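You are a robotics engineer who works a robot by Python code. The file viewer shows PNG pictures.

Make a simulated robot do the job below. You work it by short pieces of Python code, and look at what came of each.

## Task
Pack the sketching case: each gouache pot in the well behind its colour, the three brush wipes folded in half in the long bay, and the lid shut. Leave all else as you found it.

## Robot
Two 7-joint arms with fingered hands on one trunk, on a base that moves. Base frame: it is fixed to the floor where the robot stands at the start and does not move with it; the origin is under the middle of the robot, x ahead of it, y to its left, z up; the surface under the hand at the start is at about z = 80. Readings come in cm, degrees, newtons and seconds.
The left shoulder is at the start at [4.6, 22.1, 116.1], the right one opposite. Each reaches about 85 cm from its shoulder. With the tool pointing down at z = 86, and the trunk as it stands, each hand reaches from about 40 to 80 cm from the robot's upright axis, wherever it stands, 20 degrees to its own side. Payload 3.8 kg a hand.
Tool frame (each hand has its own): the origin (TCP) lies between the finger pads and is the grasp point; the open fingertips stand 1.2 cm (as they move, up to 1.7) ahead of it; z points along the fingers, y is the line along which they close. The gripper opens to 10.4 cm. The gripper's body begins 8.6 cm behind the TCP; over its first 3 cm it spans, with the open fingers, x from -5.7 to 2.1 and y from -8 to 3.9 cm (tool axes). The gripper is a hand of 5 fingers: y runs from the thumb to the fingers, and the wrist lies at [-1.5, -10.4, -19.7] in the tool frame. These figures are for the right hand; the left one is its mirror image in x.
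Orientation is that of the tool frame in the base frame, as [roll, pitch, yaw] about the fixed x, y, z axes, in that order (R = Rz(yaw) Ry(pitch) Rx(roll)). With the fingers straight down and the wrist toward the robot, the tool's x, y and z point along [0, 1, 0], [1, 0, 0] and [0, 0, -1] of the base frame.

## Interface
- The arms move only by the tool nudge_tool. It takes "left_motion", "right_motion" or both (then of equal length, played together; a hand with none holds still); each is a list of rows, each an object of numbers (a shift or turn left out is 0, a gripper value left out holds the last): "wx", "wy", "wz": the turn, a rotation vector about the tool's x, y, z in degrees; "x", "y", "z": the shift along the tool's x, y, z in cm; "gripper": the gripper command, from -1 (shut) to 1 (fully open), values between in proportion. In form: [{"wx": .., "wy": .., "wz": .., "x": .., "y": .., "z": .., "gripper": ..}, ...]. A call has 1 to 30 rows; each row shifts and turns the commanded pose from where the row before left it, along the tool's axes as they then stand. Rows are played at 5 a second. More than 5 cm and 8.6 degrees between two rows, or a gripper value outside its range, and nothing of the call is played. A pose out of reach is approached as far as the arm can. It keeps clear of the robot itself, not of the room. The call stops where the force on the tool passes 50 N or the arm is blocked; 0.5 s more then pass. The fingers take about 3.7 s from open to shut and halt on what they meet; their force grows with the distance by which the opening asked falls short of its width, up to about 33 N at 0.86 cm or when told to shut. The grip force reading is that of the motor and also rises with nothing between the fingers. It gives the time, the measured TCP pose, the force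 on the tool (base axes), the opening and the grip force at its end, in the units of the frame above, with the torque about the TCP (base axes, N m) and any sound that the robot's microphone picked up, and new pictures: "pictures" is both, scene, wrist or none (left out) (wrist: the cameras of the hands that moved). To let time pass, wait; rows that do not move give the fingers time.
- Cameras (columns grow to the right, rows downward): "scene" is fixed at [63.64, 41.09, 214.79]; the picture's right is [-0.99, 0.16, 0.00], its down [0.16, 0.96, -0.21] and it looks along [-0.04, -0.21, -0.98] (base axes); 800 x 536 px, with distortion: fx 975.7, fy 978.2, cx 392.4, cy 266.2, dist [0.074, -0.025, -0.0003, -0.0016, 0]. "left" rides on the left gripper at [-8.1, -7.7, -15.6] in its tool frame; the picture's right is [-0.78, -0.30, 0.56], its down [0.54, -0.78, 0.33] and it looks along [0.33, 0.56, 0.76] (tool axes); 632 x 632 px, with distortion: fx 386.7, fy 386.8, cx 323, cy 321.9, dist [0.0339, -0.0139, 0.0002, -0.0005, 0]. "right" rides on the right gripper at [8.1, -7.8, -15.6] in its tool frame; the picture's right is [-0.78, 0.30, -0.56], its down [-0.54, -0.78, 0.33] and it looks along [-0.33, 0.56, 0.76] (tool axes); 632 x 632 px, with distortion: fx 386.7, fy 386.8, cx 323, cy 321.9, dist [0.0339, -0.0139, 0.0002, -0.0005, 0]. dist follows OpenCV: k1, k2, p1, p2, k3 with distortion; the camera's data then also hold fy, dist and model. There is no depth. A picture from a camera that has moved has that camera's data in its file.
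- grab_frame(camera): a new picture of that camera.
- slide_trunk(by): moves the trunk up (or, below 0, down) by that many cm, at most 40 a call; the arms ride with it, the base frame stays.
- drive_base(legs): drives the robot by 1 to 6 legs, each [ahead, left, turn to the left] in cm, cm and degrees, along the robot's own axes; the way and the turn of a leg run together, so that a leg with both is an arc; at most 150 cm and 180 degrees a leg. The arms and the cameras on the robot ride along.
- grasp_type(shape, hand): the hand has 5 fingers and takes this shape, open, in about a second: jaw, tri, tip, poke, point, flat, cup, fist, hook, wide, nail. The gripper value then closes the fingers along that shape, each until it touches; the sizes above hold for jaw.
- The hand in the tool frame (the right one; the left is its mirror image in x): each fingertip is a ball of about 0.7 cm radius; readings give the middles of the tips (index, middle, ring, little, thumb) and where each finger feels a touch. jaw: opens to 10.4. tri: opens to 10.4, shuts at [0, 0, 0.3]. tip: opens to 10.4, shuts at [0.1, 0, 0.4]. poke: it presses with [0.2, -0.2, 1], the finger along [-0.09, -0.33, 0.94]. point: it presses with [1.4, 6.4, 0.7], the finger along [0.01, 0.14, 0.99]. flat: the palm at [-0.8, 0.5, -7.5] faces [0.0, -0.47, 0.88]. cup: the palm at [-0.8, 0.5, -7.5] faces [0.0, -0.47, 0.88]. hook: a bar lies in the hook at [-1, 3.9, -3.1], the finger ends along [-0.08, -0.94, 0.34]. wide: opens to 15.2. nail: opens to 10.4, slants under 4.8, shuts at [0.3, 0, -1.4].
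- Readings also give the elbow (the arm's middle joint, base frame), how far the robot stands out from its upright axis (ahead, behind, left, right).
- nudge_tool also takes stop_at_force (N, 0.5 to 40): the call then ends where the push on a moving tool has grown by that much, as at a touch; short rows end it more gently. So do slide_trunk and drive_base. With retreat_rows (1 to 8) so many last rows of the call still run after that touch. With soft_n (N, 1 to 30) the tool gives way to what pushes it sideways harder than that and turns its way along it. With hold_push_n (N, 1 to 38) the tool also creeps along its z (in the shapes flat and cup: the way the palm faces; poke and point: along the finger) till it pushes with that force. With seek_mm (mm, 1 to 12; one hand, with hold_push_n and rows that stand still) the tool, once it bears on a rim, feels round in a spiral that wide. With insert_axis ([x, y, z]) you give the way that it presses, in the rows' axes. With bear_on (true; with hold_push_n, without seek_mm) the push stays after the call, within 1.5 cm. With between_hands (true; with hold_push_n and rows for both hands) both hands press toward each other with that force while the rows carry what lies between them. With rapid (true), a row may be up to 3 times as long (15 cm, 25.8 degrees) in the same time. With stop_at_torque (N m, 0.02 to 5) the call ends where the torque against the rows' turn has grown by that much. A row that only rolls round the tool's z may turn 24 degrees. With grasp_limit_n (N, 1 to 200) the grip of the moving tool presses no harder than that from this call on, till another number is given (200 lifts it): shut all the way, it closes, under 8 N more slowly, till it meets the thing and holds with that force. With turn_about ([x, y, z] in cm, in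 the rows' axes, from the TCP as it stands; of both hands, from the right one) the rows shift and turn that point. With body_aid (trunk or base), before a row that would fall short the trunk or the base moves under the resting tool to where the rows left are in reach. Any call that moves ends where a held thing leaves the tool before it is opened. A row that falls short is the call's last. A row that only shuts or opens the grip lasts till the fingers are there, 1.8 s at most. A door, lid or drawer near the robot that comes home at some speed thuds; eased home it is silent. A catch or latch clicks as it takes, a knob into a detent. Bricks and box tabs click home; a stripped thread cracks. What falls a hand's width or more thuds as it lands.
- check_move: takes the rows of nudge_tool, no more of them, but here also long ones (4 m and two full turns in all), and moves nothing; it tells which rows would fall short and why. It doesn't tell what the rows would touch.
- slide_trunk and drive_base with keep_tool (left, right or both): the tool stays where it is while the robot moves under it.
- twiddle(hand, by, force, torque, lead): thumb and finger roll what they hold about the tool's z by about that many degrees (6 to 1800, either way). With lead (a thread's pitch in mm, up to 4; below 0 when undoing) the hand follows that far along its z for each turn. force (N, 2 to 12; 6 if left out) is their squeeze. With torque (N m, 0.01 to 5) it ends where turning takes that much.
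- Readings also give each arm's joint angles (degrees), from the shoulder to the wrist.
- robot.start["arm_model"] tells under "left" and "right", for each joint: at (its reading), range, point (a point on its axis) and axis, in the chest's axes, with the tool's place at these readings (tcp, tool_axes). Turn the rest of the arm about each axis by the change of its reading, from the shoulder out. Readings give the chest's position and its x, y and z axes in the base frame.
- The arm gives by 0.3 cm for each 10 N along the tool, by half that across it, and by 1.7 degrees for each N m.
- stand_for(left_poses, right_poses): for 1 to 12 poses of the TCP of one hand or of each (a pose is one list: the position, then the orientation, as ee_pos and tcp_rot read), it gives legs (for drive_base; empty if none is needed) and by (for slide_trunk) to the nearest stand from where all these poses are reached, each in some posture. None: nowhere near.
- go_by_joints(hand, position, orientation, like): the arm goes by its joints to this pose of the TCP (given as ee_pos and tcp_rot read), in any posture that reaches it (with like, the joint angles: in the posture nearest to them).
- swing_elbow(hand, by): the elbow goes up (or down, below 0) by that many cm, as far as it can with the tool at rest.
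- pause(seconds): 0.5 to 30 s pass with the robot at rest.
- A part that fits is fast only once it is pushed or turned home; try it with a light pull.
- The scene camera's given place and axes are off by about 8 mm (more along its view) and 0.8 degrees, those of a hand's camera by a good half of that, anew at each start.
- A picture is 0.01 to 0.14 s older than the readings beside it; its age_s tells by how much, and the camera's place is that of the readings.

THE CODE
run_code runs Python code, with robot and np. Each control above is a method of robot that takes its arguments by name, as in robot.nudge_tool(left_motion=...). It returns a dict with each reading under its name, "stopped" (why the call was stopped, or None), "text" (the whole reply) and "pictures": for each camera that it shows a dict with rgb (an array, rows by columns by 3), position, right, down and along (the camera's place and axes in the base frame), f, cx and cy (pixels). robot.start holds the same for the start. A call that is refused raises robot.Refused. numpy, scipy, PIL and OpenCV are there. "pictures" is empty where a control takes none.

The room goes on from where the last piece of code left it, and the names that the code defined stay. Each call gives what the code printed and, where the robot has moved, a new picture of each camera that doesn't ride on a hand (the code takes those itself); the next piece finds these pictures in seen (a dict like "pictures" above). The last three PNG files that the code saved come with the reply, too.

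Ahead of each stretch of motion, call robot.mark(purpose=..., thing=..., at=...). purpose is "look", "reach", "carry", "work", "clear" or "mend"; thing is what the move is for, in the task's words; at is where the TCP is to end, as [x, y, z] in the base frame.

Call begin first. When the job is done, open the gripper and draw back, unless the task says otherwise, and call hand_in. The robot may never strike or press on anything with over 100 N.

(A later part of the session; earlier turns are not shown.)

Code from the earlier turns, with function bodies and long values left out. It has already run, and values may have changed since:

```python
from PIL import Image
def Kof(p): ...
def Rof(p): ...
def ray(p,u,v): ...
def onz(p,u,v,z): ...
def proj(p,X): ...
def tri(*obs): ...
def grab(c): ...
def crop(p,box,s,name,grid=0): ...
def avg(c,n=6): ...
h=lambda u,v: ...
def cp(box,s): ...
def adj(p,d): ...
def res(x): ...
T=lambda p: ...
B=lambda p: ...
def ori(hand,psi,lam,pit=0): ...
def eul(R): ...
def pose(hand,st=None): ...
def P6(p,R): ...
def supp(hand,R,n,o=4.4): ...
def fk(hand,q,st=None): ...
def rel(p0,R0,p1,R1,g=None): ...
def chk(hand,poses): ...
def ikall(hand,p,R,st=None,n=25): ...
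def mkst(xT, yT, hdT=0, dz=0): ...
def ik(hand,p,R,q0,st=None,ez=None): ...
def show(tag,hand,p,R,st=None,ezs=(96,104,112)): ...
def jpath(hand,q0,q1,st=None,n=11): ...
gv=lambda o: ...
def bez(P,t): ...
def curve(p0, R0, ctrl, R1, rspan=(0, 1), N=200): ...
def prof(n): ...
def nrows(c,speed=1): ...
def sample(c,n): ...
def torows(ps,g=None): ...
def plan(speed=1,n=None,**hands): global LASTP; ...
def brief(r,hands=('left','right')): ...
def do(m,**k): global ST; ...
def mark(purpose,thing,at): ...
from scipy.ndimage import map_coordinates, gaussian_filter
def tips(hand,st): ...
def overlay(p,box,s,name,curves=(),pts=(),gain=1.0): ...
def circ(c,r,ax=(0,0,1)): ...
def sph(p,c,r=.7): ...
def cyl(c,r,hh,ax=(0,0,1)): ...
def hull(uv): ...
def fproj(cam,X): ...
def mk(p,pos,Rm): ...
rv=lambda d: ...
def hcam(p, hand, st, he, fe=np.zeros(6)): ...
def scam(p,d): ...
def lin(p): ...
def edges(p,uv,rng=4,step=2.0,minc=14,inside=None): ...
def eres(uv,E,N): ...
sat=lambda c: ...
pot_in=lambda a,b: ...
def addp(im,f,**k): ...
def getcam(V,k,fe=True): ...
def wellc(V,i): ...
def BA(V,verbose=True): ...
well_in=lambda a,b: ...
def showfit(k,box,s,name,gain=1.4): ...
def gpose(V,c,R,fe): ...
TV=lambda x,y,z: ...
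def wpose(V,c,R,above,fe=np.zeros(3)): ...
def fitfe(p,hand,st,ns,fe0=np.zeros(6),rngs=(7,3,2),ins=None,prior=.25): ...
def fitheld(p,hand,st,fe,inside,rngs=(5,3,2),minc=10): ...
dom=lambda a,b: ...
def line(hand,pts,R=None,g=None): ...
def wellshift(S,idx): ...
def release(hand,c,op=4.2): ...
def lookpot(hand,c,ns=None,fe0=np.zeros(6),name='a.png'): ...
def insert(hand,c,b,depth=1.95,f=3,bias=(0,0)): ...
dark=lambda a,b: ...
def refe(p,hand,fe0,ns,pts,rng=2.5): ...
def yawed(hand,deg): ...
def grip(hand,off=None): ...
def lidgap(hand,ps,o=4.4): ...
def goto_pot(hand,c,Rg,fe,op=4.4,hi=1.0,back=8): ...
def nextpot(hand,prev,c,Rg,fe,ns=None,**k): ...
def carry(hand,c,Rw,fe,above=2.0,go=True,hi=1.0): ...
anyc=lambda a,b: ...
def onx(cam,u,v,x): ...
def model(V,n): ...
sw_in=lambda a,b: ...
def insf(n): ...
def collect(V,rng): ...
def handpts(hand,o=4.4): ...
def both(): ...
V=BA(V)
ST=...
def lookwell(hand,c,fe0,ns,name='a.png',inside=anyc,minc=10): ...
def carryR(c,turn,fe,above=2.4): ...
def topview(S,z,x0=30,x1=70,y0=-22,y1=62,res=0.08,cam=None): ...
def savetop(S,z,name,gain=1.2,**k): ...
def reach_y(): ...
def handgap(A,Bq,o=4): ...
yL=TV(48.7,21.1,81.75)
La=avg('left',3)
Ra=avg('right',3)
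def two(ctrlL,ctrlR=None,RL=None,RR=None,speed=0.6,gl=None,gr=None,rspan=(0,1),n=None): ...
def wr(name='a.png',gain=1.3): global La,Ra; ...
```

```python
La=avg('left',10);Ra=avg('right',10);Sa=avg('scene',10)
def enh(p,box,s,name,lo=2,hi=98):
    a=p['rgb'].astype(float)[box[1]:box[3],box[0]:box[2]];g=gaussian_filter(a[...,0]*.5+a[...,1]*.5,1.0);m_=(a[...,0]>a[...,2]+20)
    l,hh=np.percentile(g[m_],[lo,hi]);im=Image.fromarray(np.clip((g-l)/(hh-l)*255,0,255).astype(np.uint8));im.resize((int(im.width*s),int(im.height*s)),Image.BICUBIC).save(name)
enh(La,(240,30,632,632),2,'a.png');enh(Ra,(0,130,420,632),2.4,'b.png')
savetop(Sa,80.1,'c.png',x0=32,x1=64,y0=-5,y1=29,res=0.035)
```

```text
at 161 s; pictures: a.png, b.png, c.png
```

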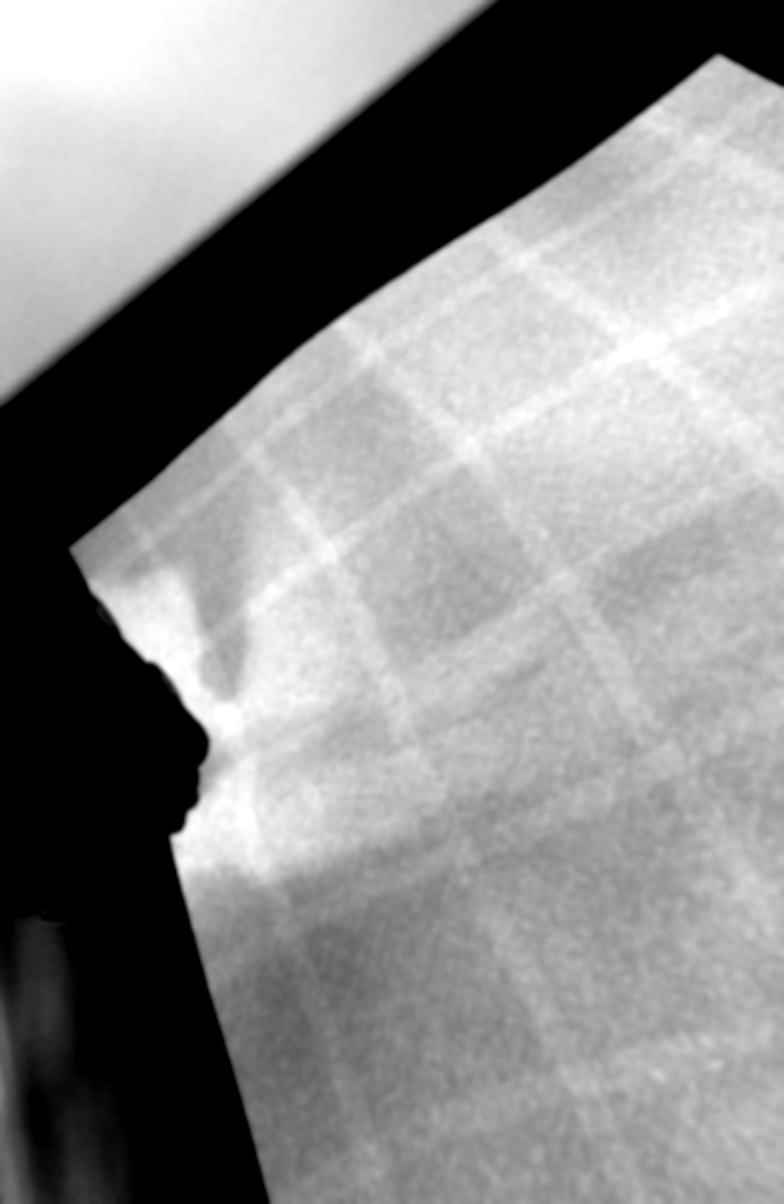

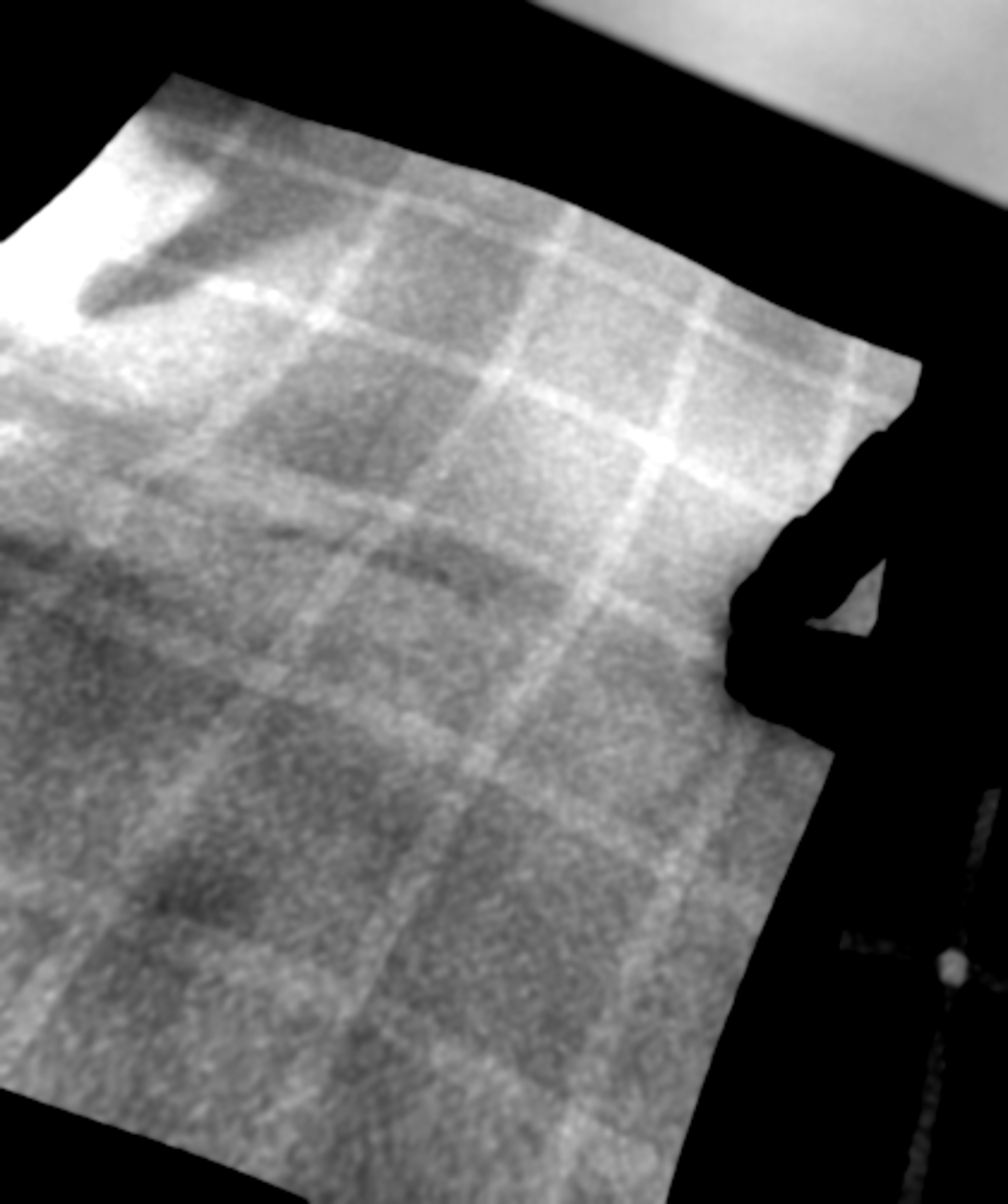

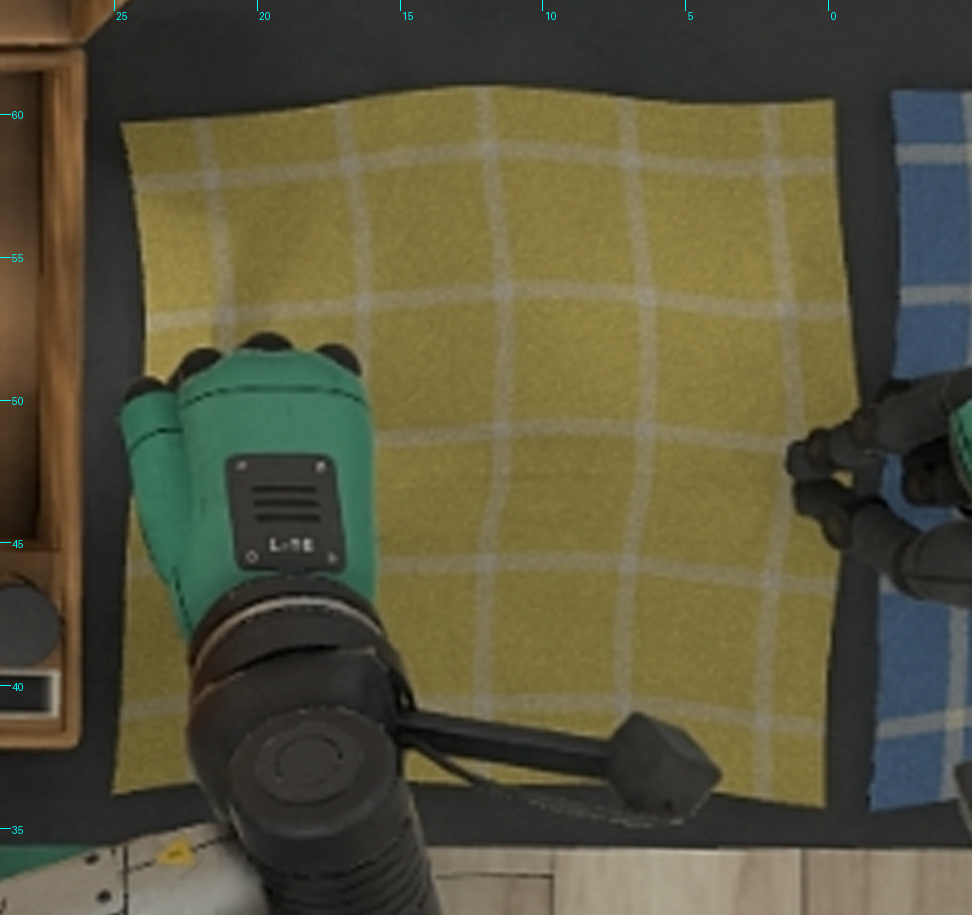

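```python
yL=TV(48.4,20.3,81.6);yR=TV(48.2,2.3,81.8)
mark('mend','yellow brush wipe',yL)
ST=robot.grasp_type(shape='jaw',hand='left')
m=plan(n=11,left=dict(ctrl=[yL+[0,0,2],yL],R=ori('left',0,0,1.5),g=gv(7.5)),right=dict(ctrl=[yR+[0,0,2],yR],R=ori('right',0,-22,1),g=gv(7.5)))
do(m)
do({'left_motion':[{}]*4,'right_motion':[{}]*4},hold_push_n=6)
print(ST['left_fingertips'],ST['right_fingertips'],ST['left_torque'],ST['right_torque']);wr()
```

```text
t 165.0 stopped: None base [5.11, 21.28, -0.5] chest [5.8, 21.34, 116.75] out [53.0, 36.0, 35.0, 58.0]
  left T [48.35 20.35 81.63] rot [178.5, 0.1, 80.4] F [-0.2, -0.1, -0.1] open 7.65 grip 0.2 elbT [25. 52. 99.] q [ 61.  14. -80. 100.  18. -84.  72.]
  right T [48.13  2.25 81.8 ] rot [179.0, -22.0, 80.8] F [1.1, 0.4, 0.0] open 7.67 grip 0.1 elbT [ 17. -27. 115.] q [  72.   90.  -98.  127. -148.   29.  -95.]
  > left joints allow a turn about the tool's z of: [160.0, -110.0]
  > right joints allow a turn about the tool's z of: [320.0, -10.0]
t 166.3 stopped: None base [5.11, 21.28, -0.5] chest [5.71, 21.36, 116.75] out [53.0, 36.0, 35.0, 58.0]
  left T [48.35 20.25 81.23] rot [178.7, 0.1, 80.4] F [0.3, 0.3, 5.3] open 7.5 grip 0.2 elbT [25. 52. 99.] q [ 60.  13. -80. 100.  18. -83.  72.]
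  right T [48.17  2.52 81.45] rot [179.5, -22.0, 80.8] F [1.8, -3.1, 9.2] open 7.95 grip 0.0 elbT [ 18. -27. 114.] q [  72.   89.  -98.  126. -148.   29.  -95.]
  > left_mean force: [0.4, 0.03, 3.35]
  > right_mean force: [1.3, -1.15, 4.3]
  > right_touch: [-, -, -, -, [-0.75, -5.12, 1.16]]
  > left joints allow a turn about the tool's z of: [160.0, -100.0]
  > right joints allow a turn about the tool's z of: [320.0, -10.0]
[[-0.6, 4.41, 0.38], [1.12, 4.53, 0.34], [2.67, 4.57, 0.02], [4.23, 4.57, -1.45], [0.02, -4.65, 0.24]] [[0.01, 4.48, 0.34], [-0.87, -0.3, -4.67], [-2.4, -0.69, -5.51], [-3.72, -0.81, -6.15], [-0.04, -4.63, 0.26]] [0.03, 0.21, -0.01] [-0.01, 0.57, 0.19]
at 166 s; pictures: scene, a.png
```

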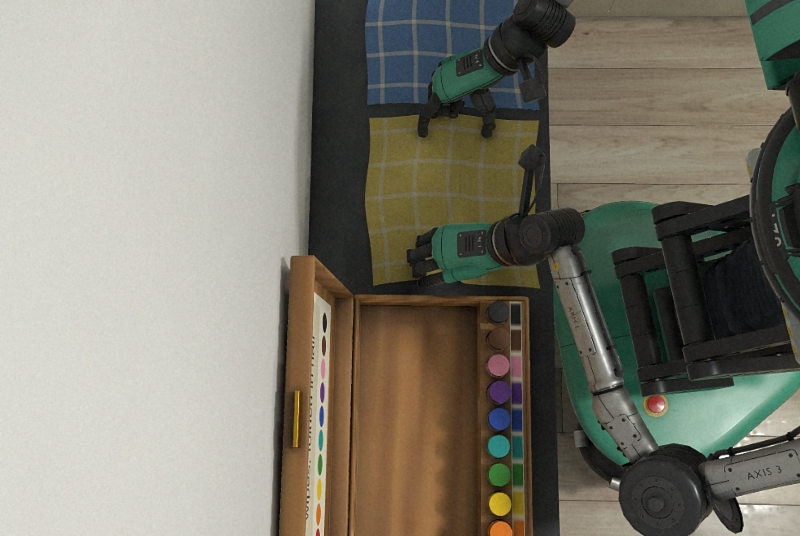

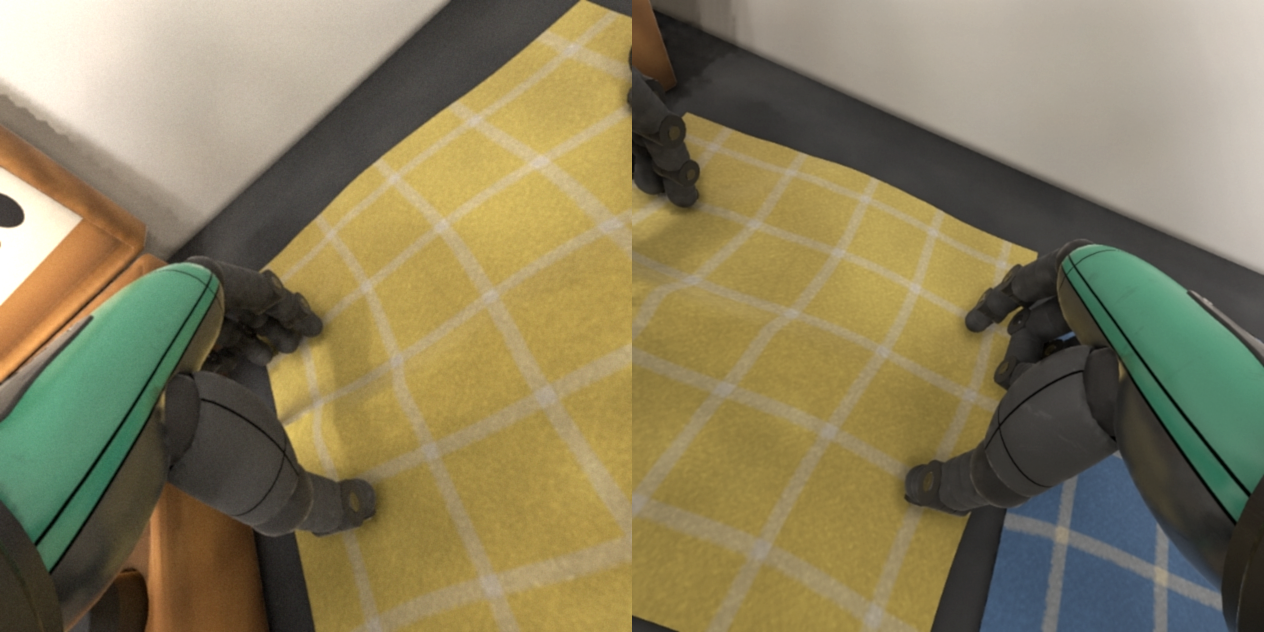

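```python
do({'left_motion':[{'wx':0.8},{'wx':0.8},{},{}],'right_motion':[{'wx':0.75},{'wx':0.75},{},{}]},hold_push_n=6)
print(ST['left_torque'],ST['right_torque'])
```

```text
t 167.6 stopped: None base [5.11, 21.29, -0.5] chest [5.7, 21.41, 116.74] out [53.0, 36.0, 35.0, 58.0]
  left T [48.38 20.29 81.23] rot [179.5, 0.1, 80.4] F [0.3, 1.0, 5.6] open 7.47 grip 0.0 elbT [25. 52. 99.] q [ 60.  13. -80.  99.  19. -83.  72.]
  right T [48.17  2.66 81.38] rot [-179.9, -21.9, 80.8] F [-0.3, 0.2, 3.7] open 7.8 grip 0.1 elbT [ 18. -27. 114.] q [  72.   88.  -98.  126. -146.   30.  -96.]
  > left_mean force: [0.19, 0.37, 5.25]
  > right_mean force: [0.65, -0.78, 3.95]
  > right_touch: [[-0.47, 4.67, 1.14], -, -, -, -]
  > left joints allow a turn about the tool's z of: [160.0, -100.0]
  > right joints allow a turn about the tool's z of: [320.0, -10.0]
[-0.01, -0.24, 0.04] [-0.04, -0.03, 0.02]
at 168 s; pictures: scene
```

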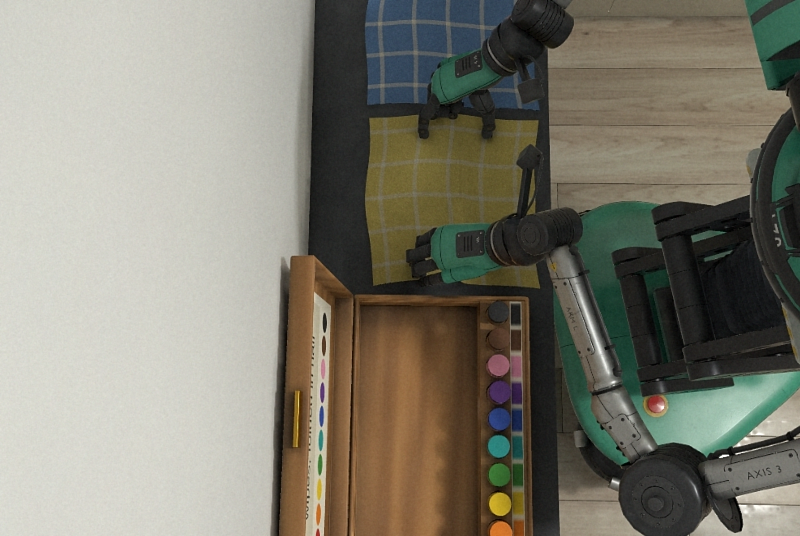

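```python
do({'left_motion':[{'wx':-0.7},{},{},{}],'right_motion':[{},{},{},{}]},hold_push_n=12)
print(ST['left_torque'],ST['right_torque'])
do({'left_motion':[{'gripper':gv(3.5)}],'right_motion':[{'gripper':gv(3.5)}]},hold_push_n=12)
print(ST['left_torque'],ST['right_torque'],ST['left_fingertips'],ST['right_fingertips']);wr()
```

```text
t 168.8 stopped: None base [5.11, 21.28, -0.5] chest [5.54, 21.38, 116.74] out [53.0, 36.0, 35.0, 58.0]
  left T [48.4  20.23 81.23] rot [178.8, 0.1, 80.5] F [1.2, 0.9, 12.6] open 7.45 grip 0.1 elbT [25. 52. 99.] q [ 60.  13. -80.  99.  18. -83.  72.]
  right T [48.06  2.68 81.32] rot [-179.9, -21.9, 80.8] F [-2.6, -3.1, 12.2] open 7.47 grip 0.0 elbT [ 18. -27. 114.] q [  72.   88.  -98.  126. -146.   30.  -96.]
  > left_mean force: [0.93, 0.59, 11.75]
  > right_mean force: [-1.42, -2.67, 11.94]
  > right_touch: [[-0.53, 4.9, 1.05], -, -, -, [-0.65, -5.07, 1.03]]
  > left joints allow a turn about the tool's z of: [160.0, -60.0]
  > right joints allow a turn about the tool's z of: [320.0, -10.0]
[0.08, -0.11, 0.07] [-0.06, 0.15, 0.06]
t 170.9 stopped: None base [5.11, 21.29, -0.5] chest [5.69, 21.4, 116.77] out [53.0, 36.0, 35.0, 58.0]
  left T [48.72 20.27 81.13] rot [178.2, 0.1, 80.4] F [4.9, -1.2, 14.0] open 2.73 grip 2.1 elbT [25. 52. 99.] q [ 60.  13. -80.  99.  18. -83.  72.]
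  right T [48.2   2.75 81.06] rot [-179.9, -22.0, 80.6] F [1.6, -0.2, 5.4] open 2.65 grip 7.7 elbT [ 18. -27. 114.] q [  72.   88.  -98.  125. -147.   29.  -95.]
  > left_touch: [-, -, -, -, [-0.43, -1.56, 1.06]]
  > left joints allow a turn about the tool's z of: [160.0, -60.0]
  > right joints allow a turn about the tool's z of: [320.0, -10.0]
[0.0, -0.28, -0.06] [0.01, 0.04, 0.03] [[-0.57, 1.28, 0.32], [1.13, 2.84, 0.3], [2.76, 1.45, -0.1], [4.3, 1.86, -1.2], [-0.12, -1.2, 0.08]] [[0.23, 1.04, 0.07], [-0.93, -0.28, -5.35], [-2.43, -0.66, -6.15], [-3.54, -0.8, -6.7], [0.16, -0.56, -0.16]]
at 171 s; pictures: scene, a.png
```

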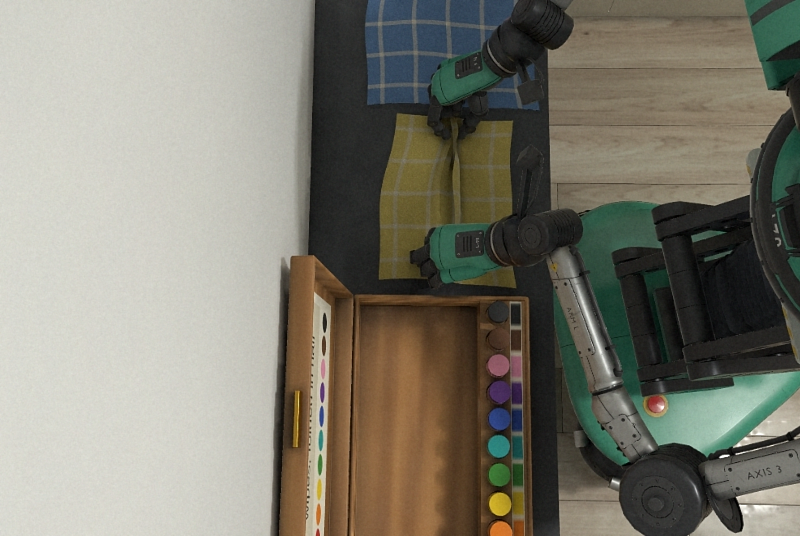

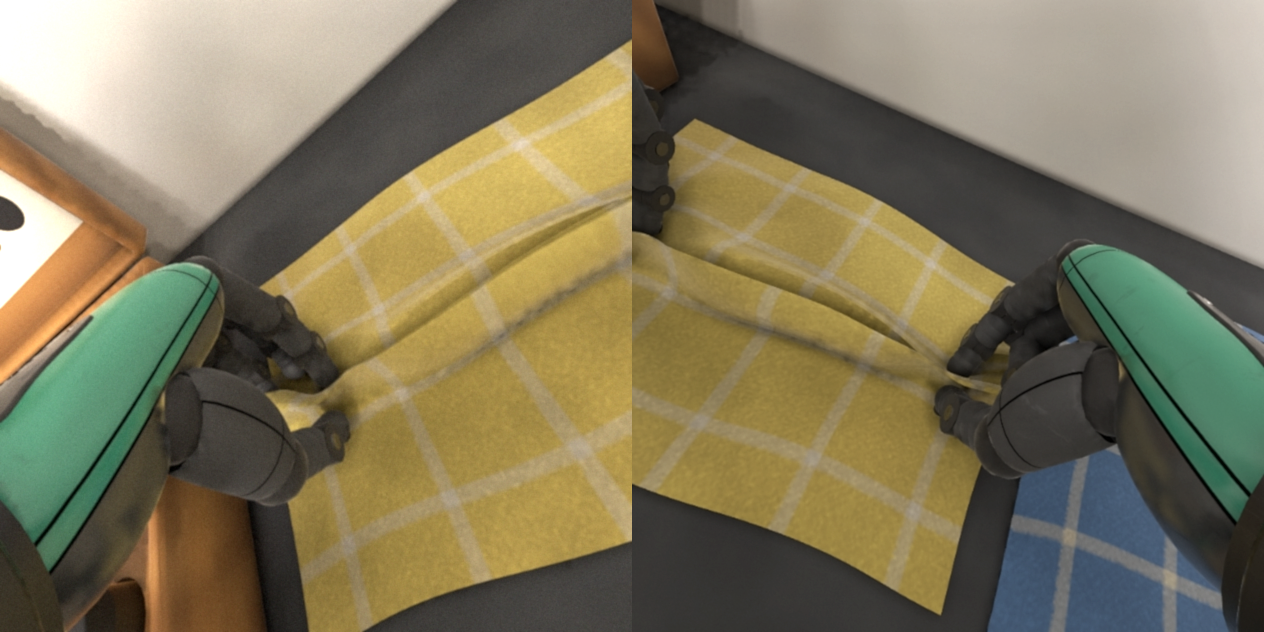

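```python
Sa=avg('scene',8);savetop(Sa,80.1,'c.png',x0=32,x1=64,y0=-5,y1=29,res=0.035,gain=1.8)
La=avg('left',6);Ra=avg('right',6)
overlay(La,(230,230,530,480),4,'a.png',gain=1.4);overlay(Ra,(130,230,430,480),4,'b.png',gain=1.9)
```

```text
at 171 s; pictures: c.png, a.png, b.png
```

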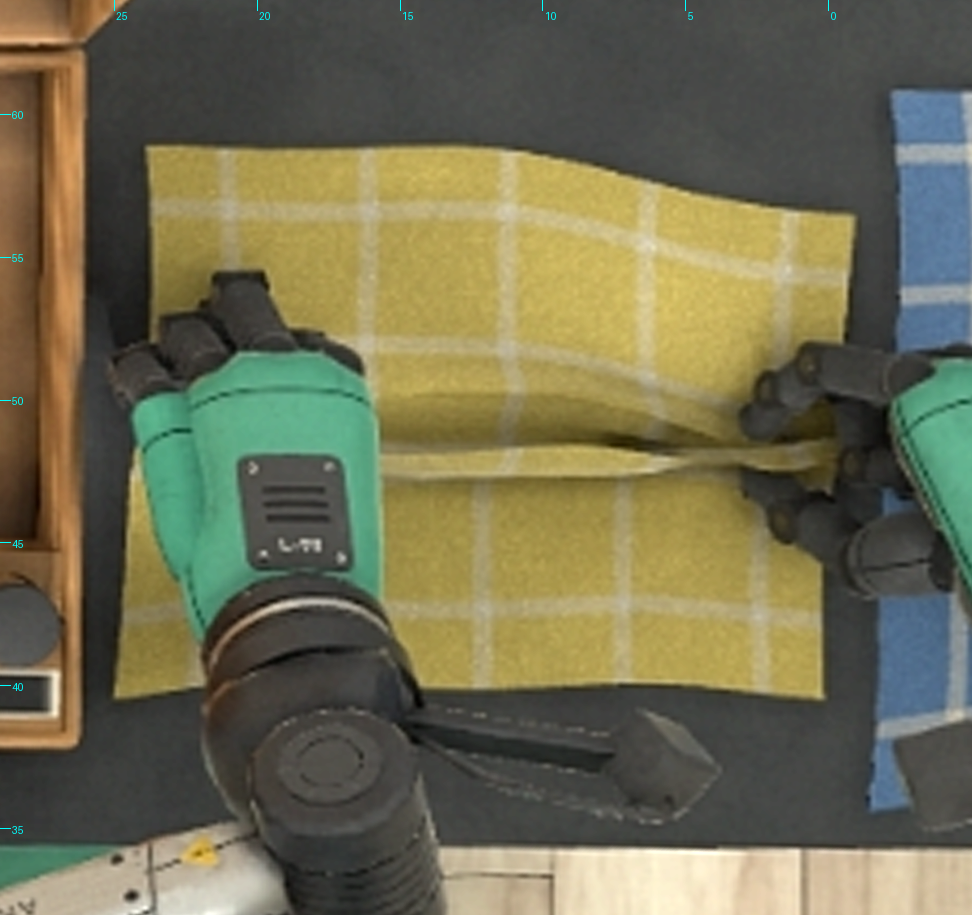

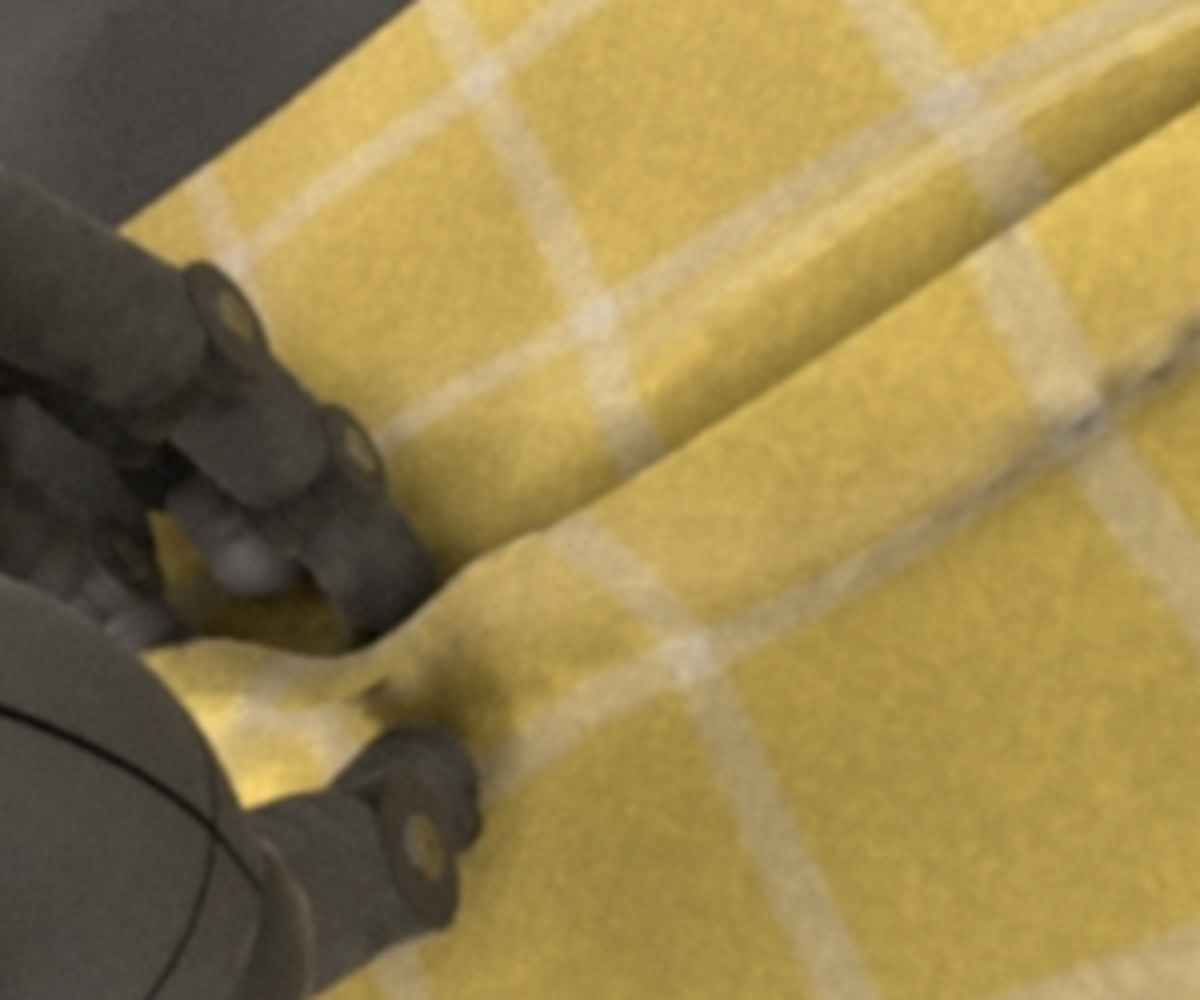

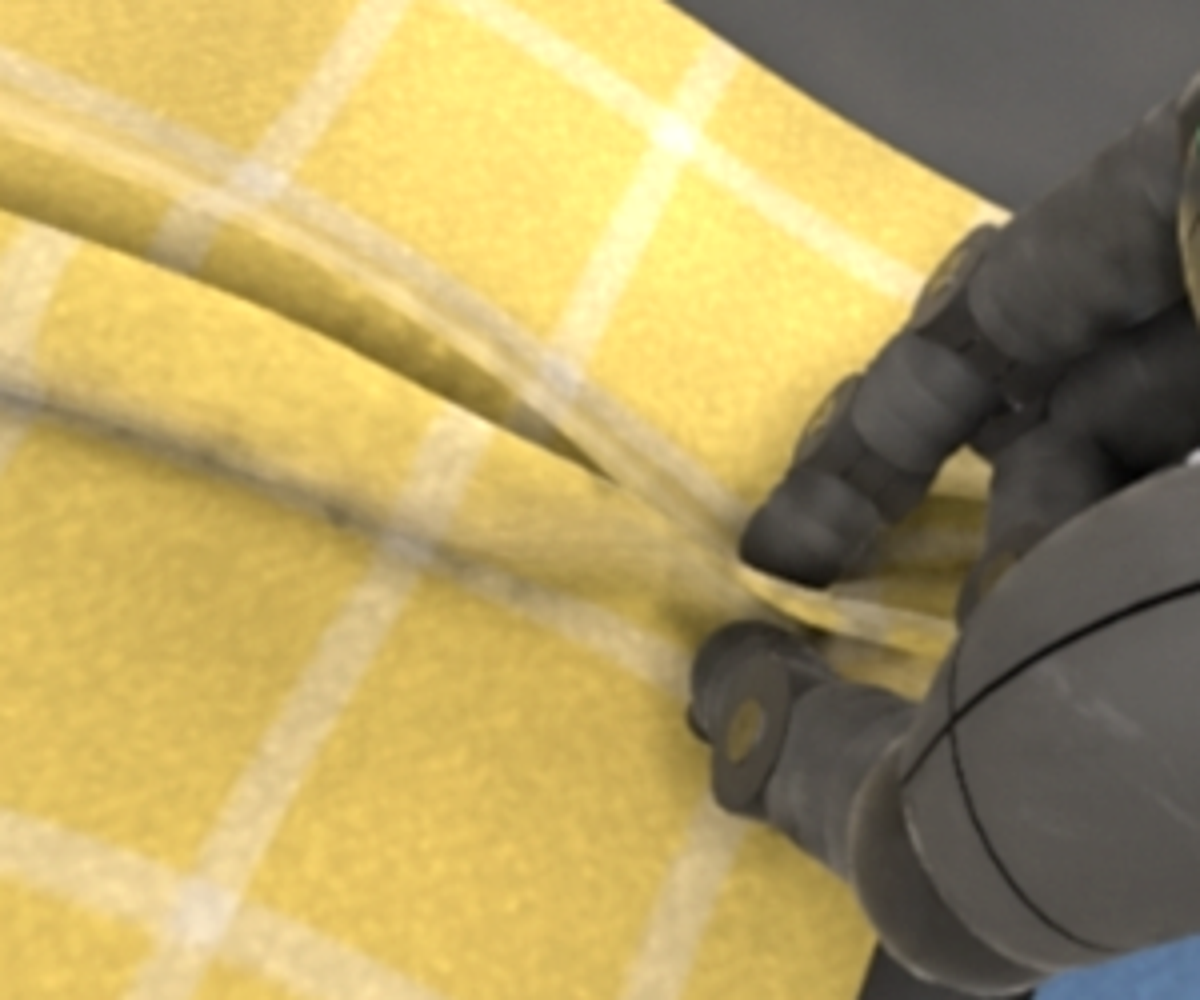

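```python
cl=hcam(La,'left',ST,V['left'],np.array([-.1,.17,.1,0,0,0]));cr=hcam(Ra,'right',ST,V['right'],np.array([.05,-.1,-.07,0,0,0]))
kl=cp((230,230),4);kr=cp((130,230),4)
P={}
for n,a,b in [('crest',(985,242),(45,228)),('base',(1078,430),(12,395)),('far line',(945,98),(257,180))]:
    X,e=tri((cl,*kl(*a)),(cr,*kr(*b)));P[n]=X;print(n,T(X),e)
print(np.linalg.norm(P['crest']-P['base']))
c_=getcam(V,'S0');print([T(V[f'c2{j}']).round(1) for j in range(5)])
```

```text
crest [48.3  11.74 83.2 ] [0.07, 0.07]
base [47.33 12.01 80.77] [0.14, 0.14]
far line [51.59 11.13 80.67] [0.05, 0.05]
2.629219365407213
[array([59.2, 11.5, 80.1]), array([54.1, 11.2, 80.1]), array([49.1, 11.4, 80.1]), array([44. , 12.1, 80.1]), array([38.9, 12.2, 80.1])]
at 171 s; pictures: none, as the robot has not moved
```

```python
mark('mend','yellow brush wipe',pose('left')[0]+[0,0,1.5])
do({'left_motion':[{'gripper':gv(7.6)}],'right_motion':[{'gripper':gv(7.8)}]},hold_push_n=8)
print(ST['left_fingertips'],ST['right_fingertips'])
Sa=avg('scene',5);savetop(Sa,80.1,'c.png',x0=32,x1=64,y0=-5,y1=29,res=0.035,gain=1.8);wr()
```

```text
t 172.5 stopped: None base [5.11, 21.28, -0.5] chest [5.61, 21.41, 116.73] out [54.0, 36.0, 35.0, 58.0]
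  left T [48.35 20.25 81.12] rot [178.9, 0.1, 80.4] F [-1.4, 0.3, 11.5] open 8.05 grip 19.4 elbT [25. 52. 99.] q [ 60.  13. -80.  99.  18. -83.  72.]
  right T [48.08  2.74 81.31] rot [-179.8, -22.0, 80.7] F [1.4, 0.1, 8.4] open 8.07 grip 20.2 elbT [ 18. -27. 114.] q [  72.   88.  -98.  125. -146.   29.  -96.]
  > right_touch: [[-0.42, 5.23, 0.96], -, -, -, [-0.49, -5.12, 1.13]]
  > left joints allow a turn about the tool's z of: [160.0, -60.0]
  > right joints allow a turn about the tool's z of: [320.0, -10.0]
[[-0.62, 4.49, 0.42], [1.21, 5.0, 0.28], [2.73, 4.3, -0.01], [4.35, 4.44, -1.36], [-0.02, -5.22, 0.18]] [[0.01, 4.75, 0.47], [-0.92, -0.43, -4.93], [-2.47, -0.72, -5.71], [-3.6, -0.74, -6.21], [0.11, -4.67, 0.39]]
at 174 s; pictures: scene, c.png, a.png
```

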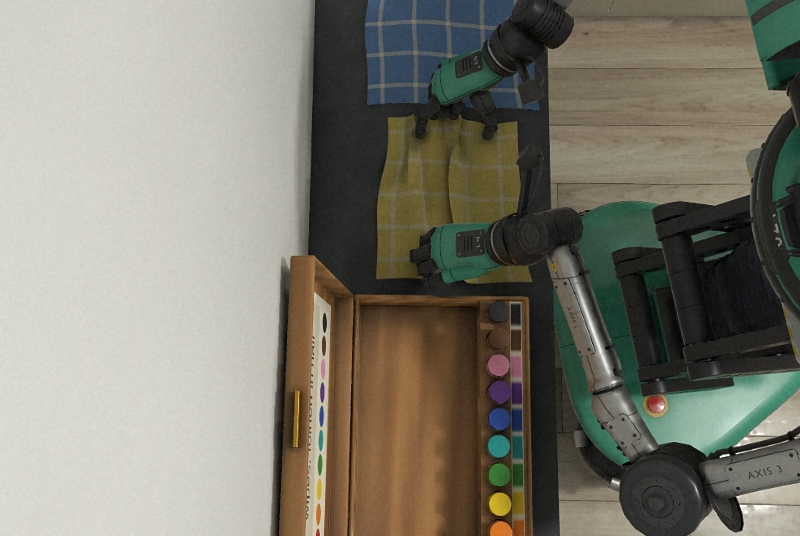

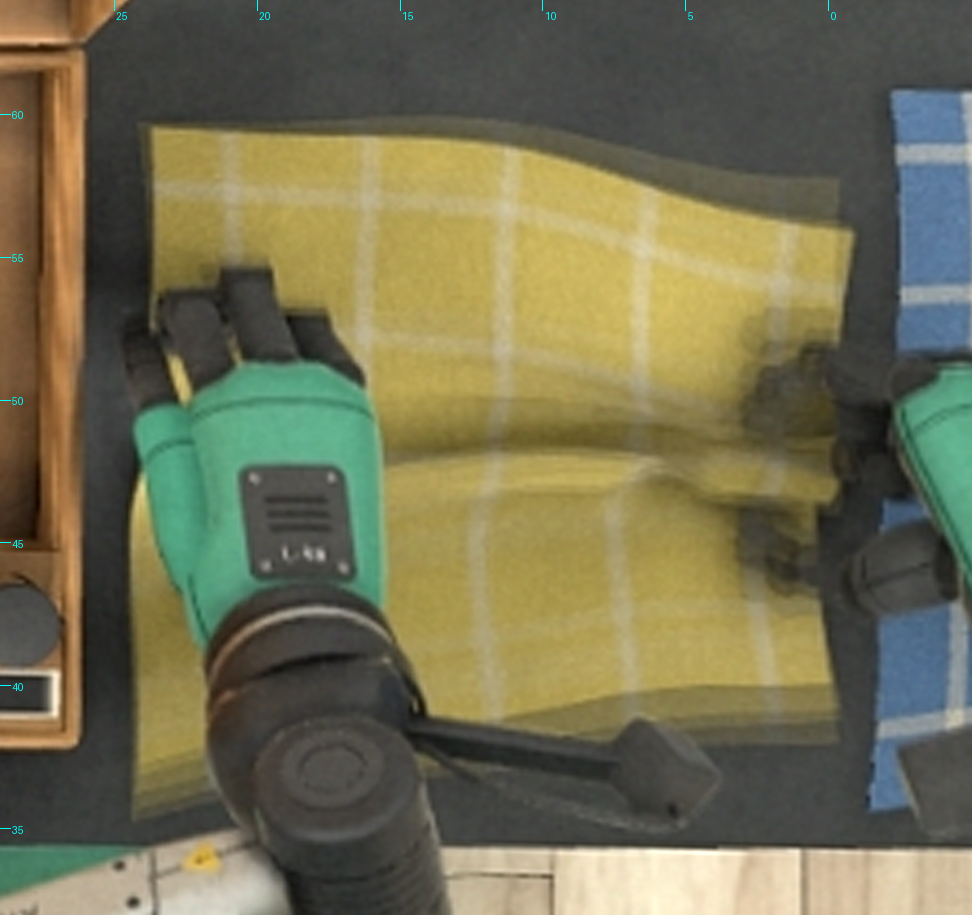

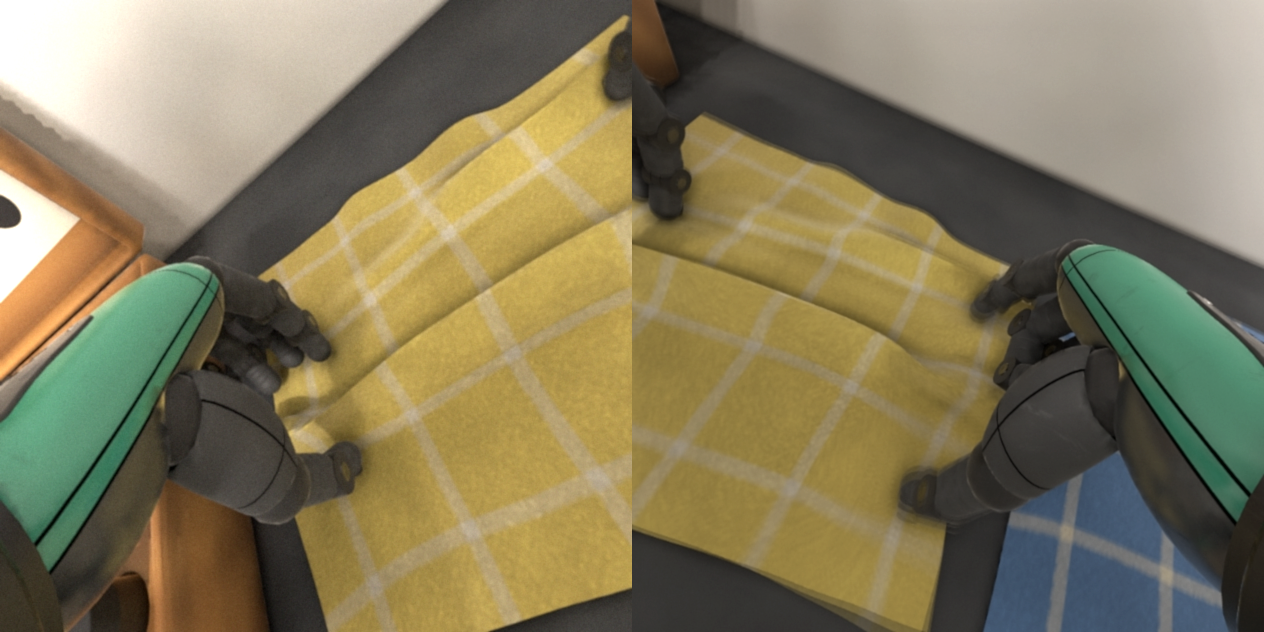

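```python
do(two([(0,0,4)],speed=0.5,gl=gv(7.6),gr=gv(7.6)))
Sa=avg('scene',5);savetop(Sa,80.1,'c.png',x0=32,x1=64,y0=-5,y1=29,res=0.035,gain=1.8);wr()
```

```text
t 176.3 stopped: None base [5.11, 21.28, -0.5] chest [5.82, 21.36, 116.76] out [53.0, 36.0, 35.0, 58.0]
  left T [48.43 20.3  84.43] rot [179.5, 0.1, 80.4] F [0.0, 0.0, 0.2] open 7.75 grip 0.0 elbT [ 26.  52. 100.] q [ 62.  13. -77. 102.  21. -88.  70.]
  right T [48.16  2.63 84.98] rot [-179.7, -21.9, 80.6] F [0.4, 0.6, -0.2] open 7.65 grip 0.0 elbT [ 16. -28. 115.] q [  74.   92.  -94.  129. -136.   33. -103.]
  > left joints allow a turn about the tool's z of: [170.0, -110.0]
  > right joints allow a turn about the tool's z of: [320.0, -10.0]
at 176 s; pictures: scene, c.png, a.png
```

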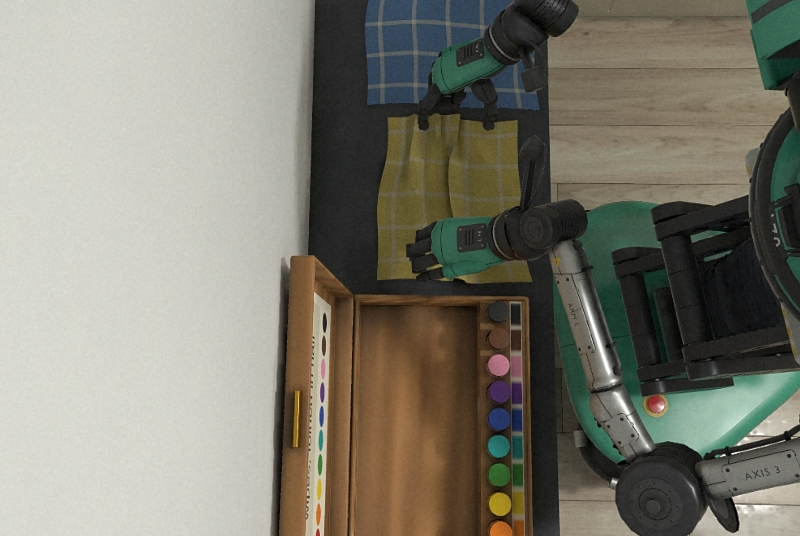

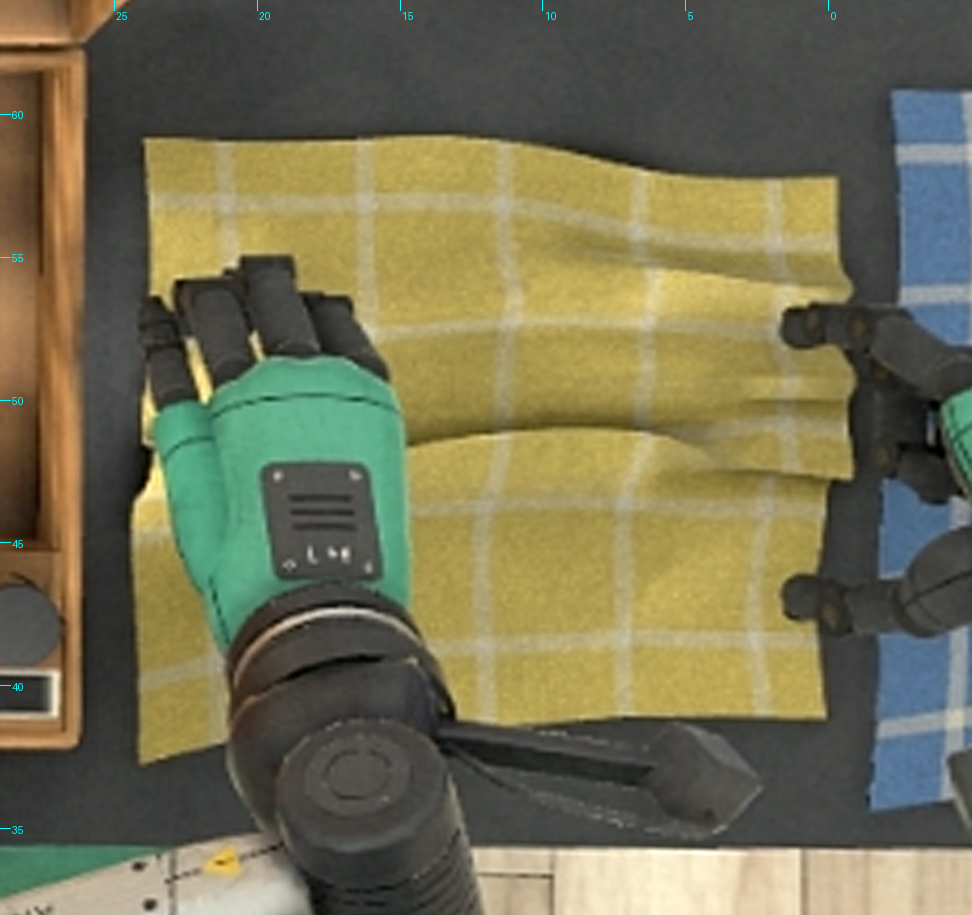

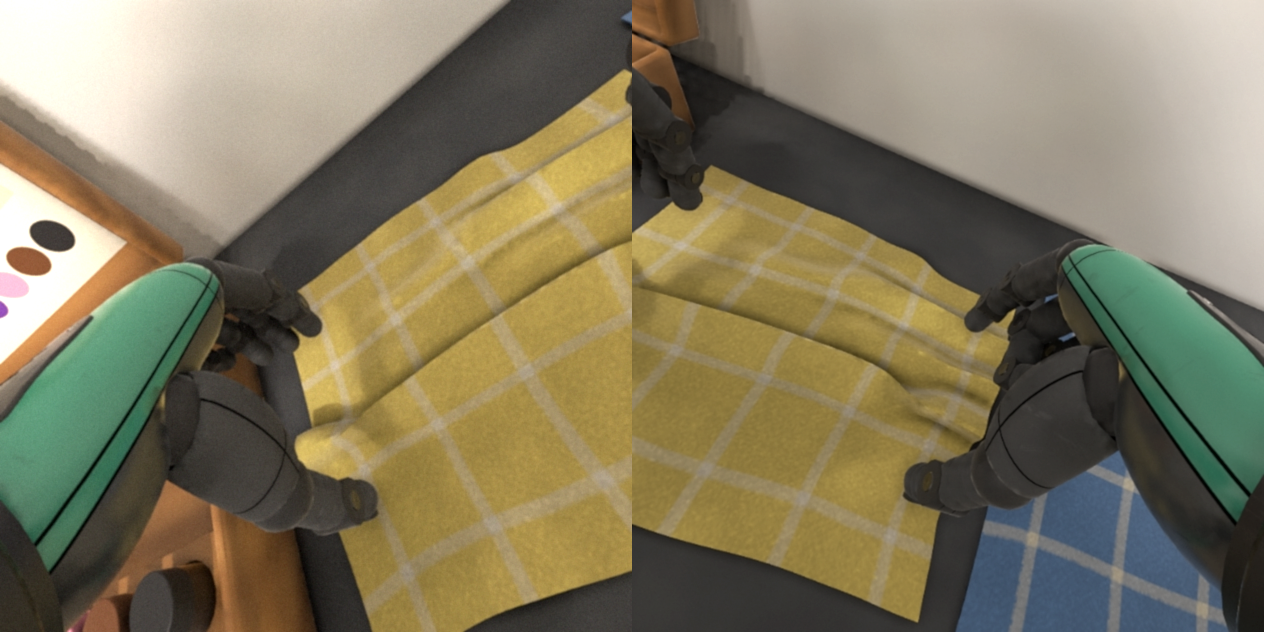

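```python
RL_=ori('left',0,0,15);RR_=ori('right',0,-22,15);th=np.array([0,-4.63,0.25])
tL=TV(39.7,20.2,81.2)-RL_@th;tR=TV(40.5,2.6,81.45)-RR_@th
m=plan(n=6,left=dict(ctrl=[tL+[0,0,2],tL],R=RL_,rspan=(0,.8)),right=dict(ctrl=[tR+[0,0,2],tR],R=RR_,rspan=(0,.8)))
ck=robot.check_move(**m)['text'];print(ck)
if ck.startswith('every'):
    mark('mend','yellow brush wipe',tL+TV(-4,0,0));do(m)
    d=two([(-4.1,0,0)],[(-5.0,0,0)],n=8)
    d={k:[{}]*4+v for k,v in d.items()}
    do(d,hold_push_n=7)
    Sa=avg('scene',2);savetop(Sa,80.1,'c.png',x0=32,x1=64,y0=-5,y1=29,res=0.035,gain=1.8);wr()
```

```text
right hand would fall short: row 4, 5 (row 4: joint 5 at its end (1 is at the shoulder); short by 0.8 cm and 4.0 degrees; another posture of the arm reaches the last pose; with body_aid the robot looks for a place from which the rows are in reach)
left fingertips at the last pose, as now bent (base frame): [[51.2, 11.2, 83.4], [51.5, 12.8, 83.4], [51.7, 14.4, 83.7], [51.7, 16.0, 85.2], [42.6, 13.2, 81.1]]
right fingertips at the last pose, as now bent (base frame): [[49.1, -5.6, 83.7], [42.9, -7.4, 86.7], [42.3, -9.1, 86.8], [41.9, -10.3, 86.9], [40.4, -4.2, 81.4]]
at 176 s; pictures: scene
```

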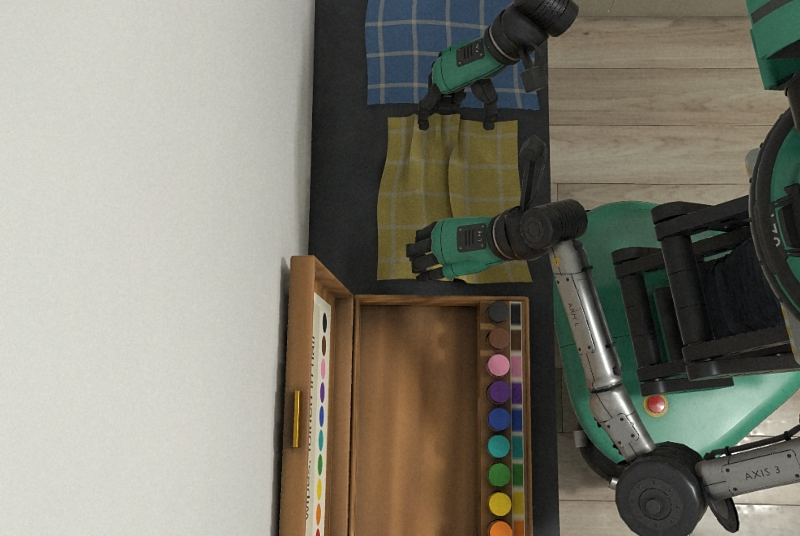

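```python
def cat(*ms): return {k:sum([m[k] for m in ms],[]) for k in ms[0]}
def shift2(A,Bq,dl,dr,n):
    u=prof(n)[0];return {'left_motion':torows([(A[0]+TV(*dl)*t,A[1]) for t in u]),'right_motion':torows([(Bq[0]+TV(*dr)*t,Bq[1]) for t in u])}
for (lp,ll),(ps,lam,pit) in [((10,-10),(0,-12,10)),((10,-10),(0,-22,8)),((10,-10),(10,-12,10)),((10,-10),(-10,-20,10)),((12,-12),(0,-8,12))]:
    RL_=ori('left',10,ll,lp);RR_=ori('right',ps,lam,pit)
    tL=TV(39.7,20.2,81.2)-RL_@th;tR=TV(40.5,2.6,81.45)-RR_@th
    m=plan(n=6,left=dict(ctrl=[tL+[0,0,2],tL],R=RL_,rspan=(0,.8)),right=dict(ctrl=[tR+[0,0,2],tR],R=RR_,rspan=(0,.8)))
    print((lp,ll),(ps,lam,pit),handgap(LASTP['left'],LASTP['right']),robot.check_move(**cat(m,shift2((tL,RL_),(tR,RR_),(-4.1,0,0),(-5,0,0),6)))['text'][:150])
```

```text
(10, -10) (0, -12, 10) 1.3 right hand would fall short: row 5, 9 (row 5: joint 5 at its end (1 is at the shoulder); short by 0.7 cm and 2.0 degrees; the last pose is in reach wi
(10, -10) (0, -22, 8) 1.3 right hand would fall short: row 6 (row 6: joint 3, 5 at its end (1 is at the shoulder); short by 0.6 cm and 0.0 degrees; another posture of the arm r
(10, -10) (10, -12, 10) 1.3 right hand would fall short: row 5, 12 (row 5: joint 5 at its end (1 is at the shoulder); short by 0.4 cm and 2.0 degrees; another posture of the arm 
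(10, -10) (-10, -20, 10) 1.3 right hand would fall short: row 4, 5 (row 4: joint 5 at its end (1 is at the shoulder); short by 0.9 cm and 3.0 degrees; the last pose is in reach wi
(12, -12) (0, -8, 12) 1.2 right hand would fall short: row 4, 5, 7, 11 (row 4: joint 5 at its end (1 is at the shoulder); short by 0.5 cm and 3.0 degrees; the last pose is in r
at 176 s; pictures: scene
```

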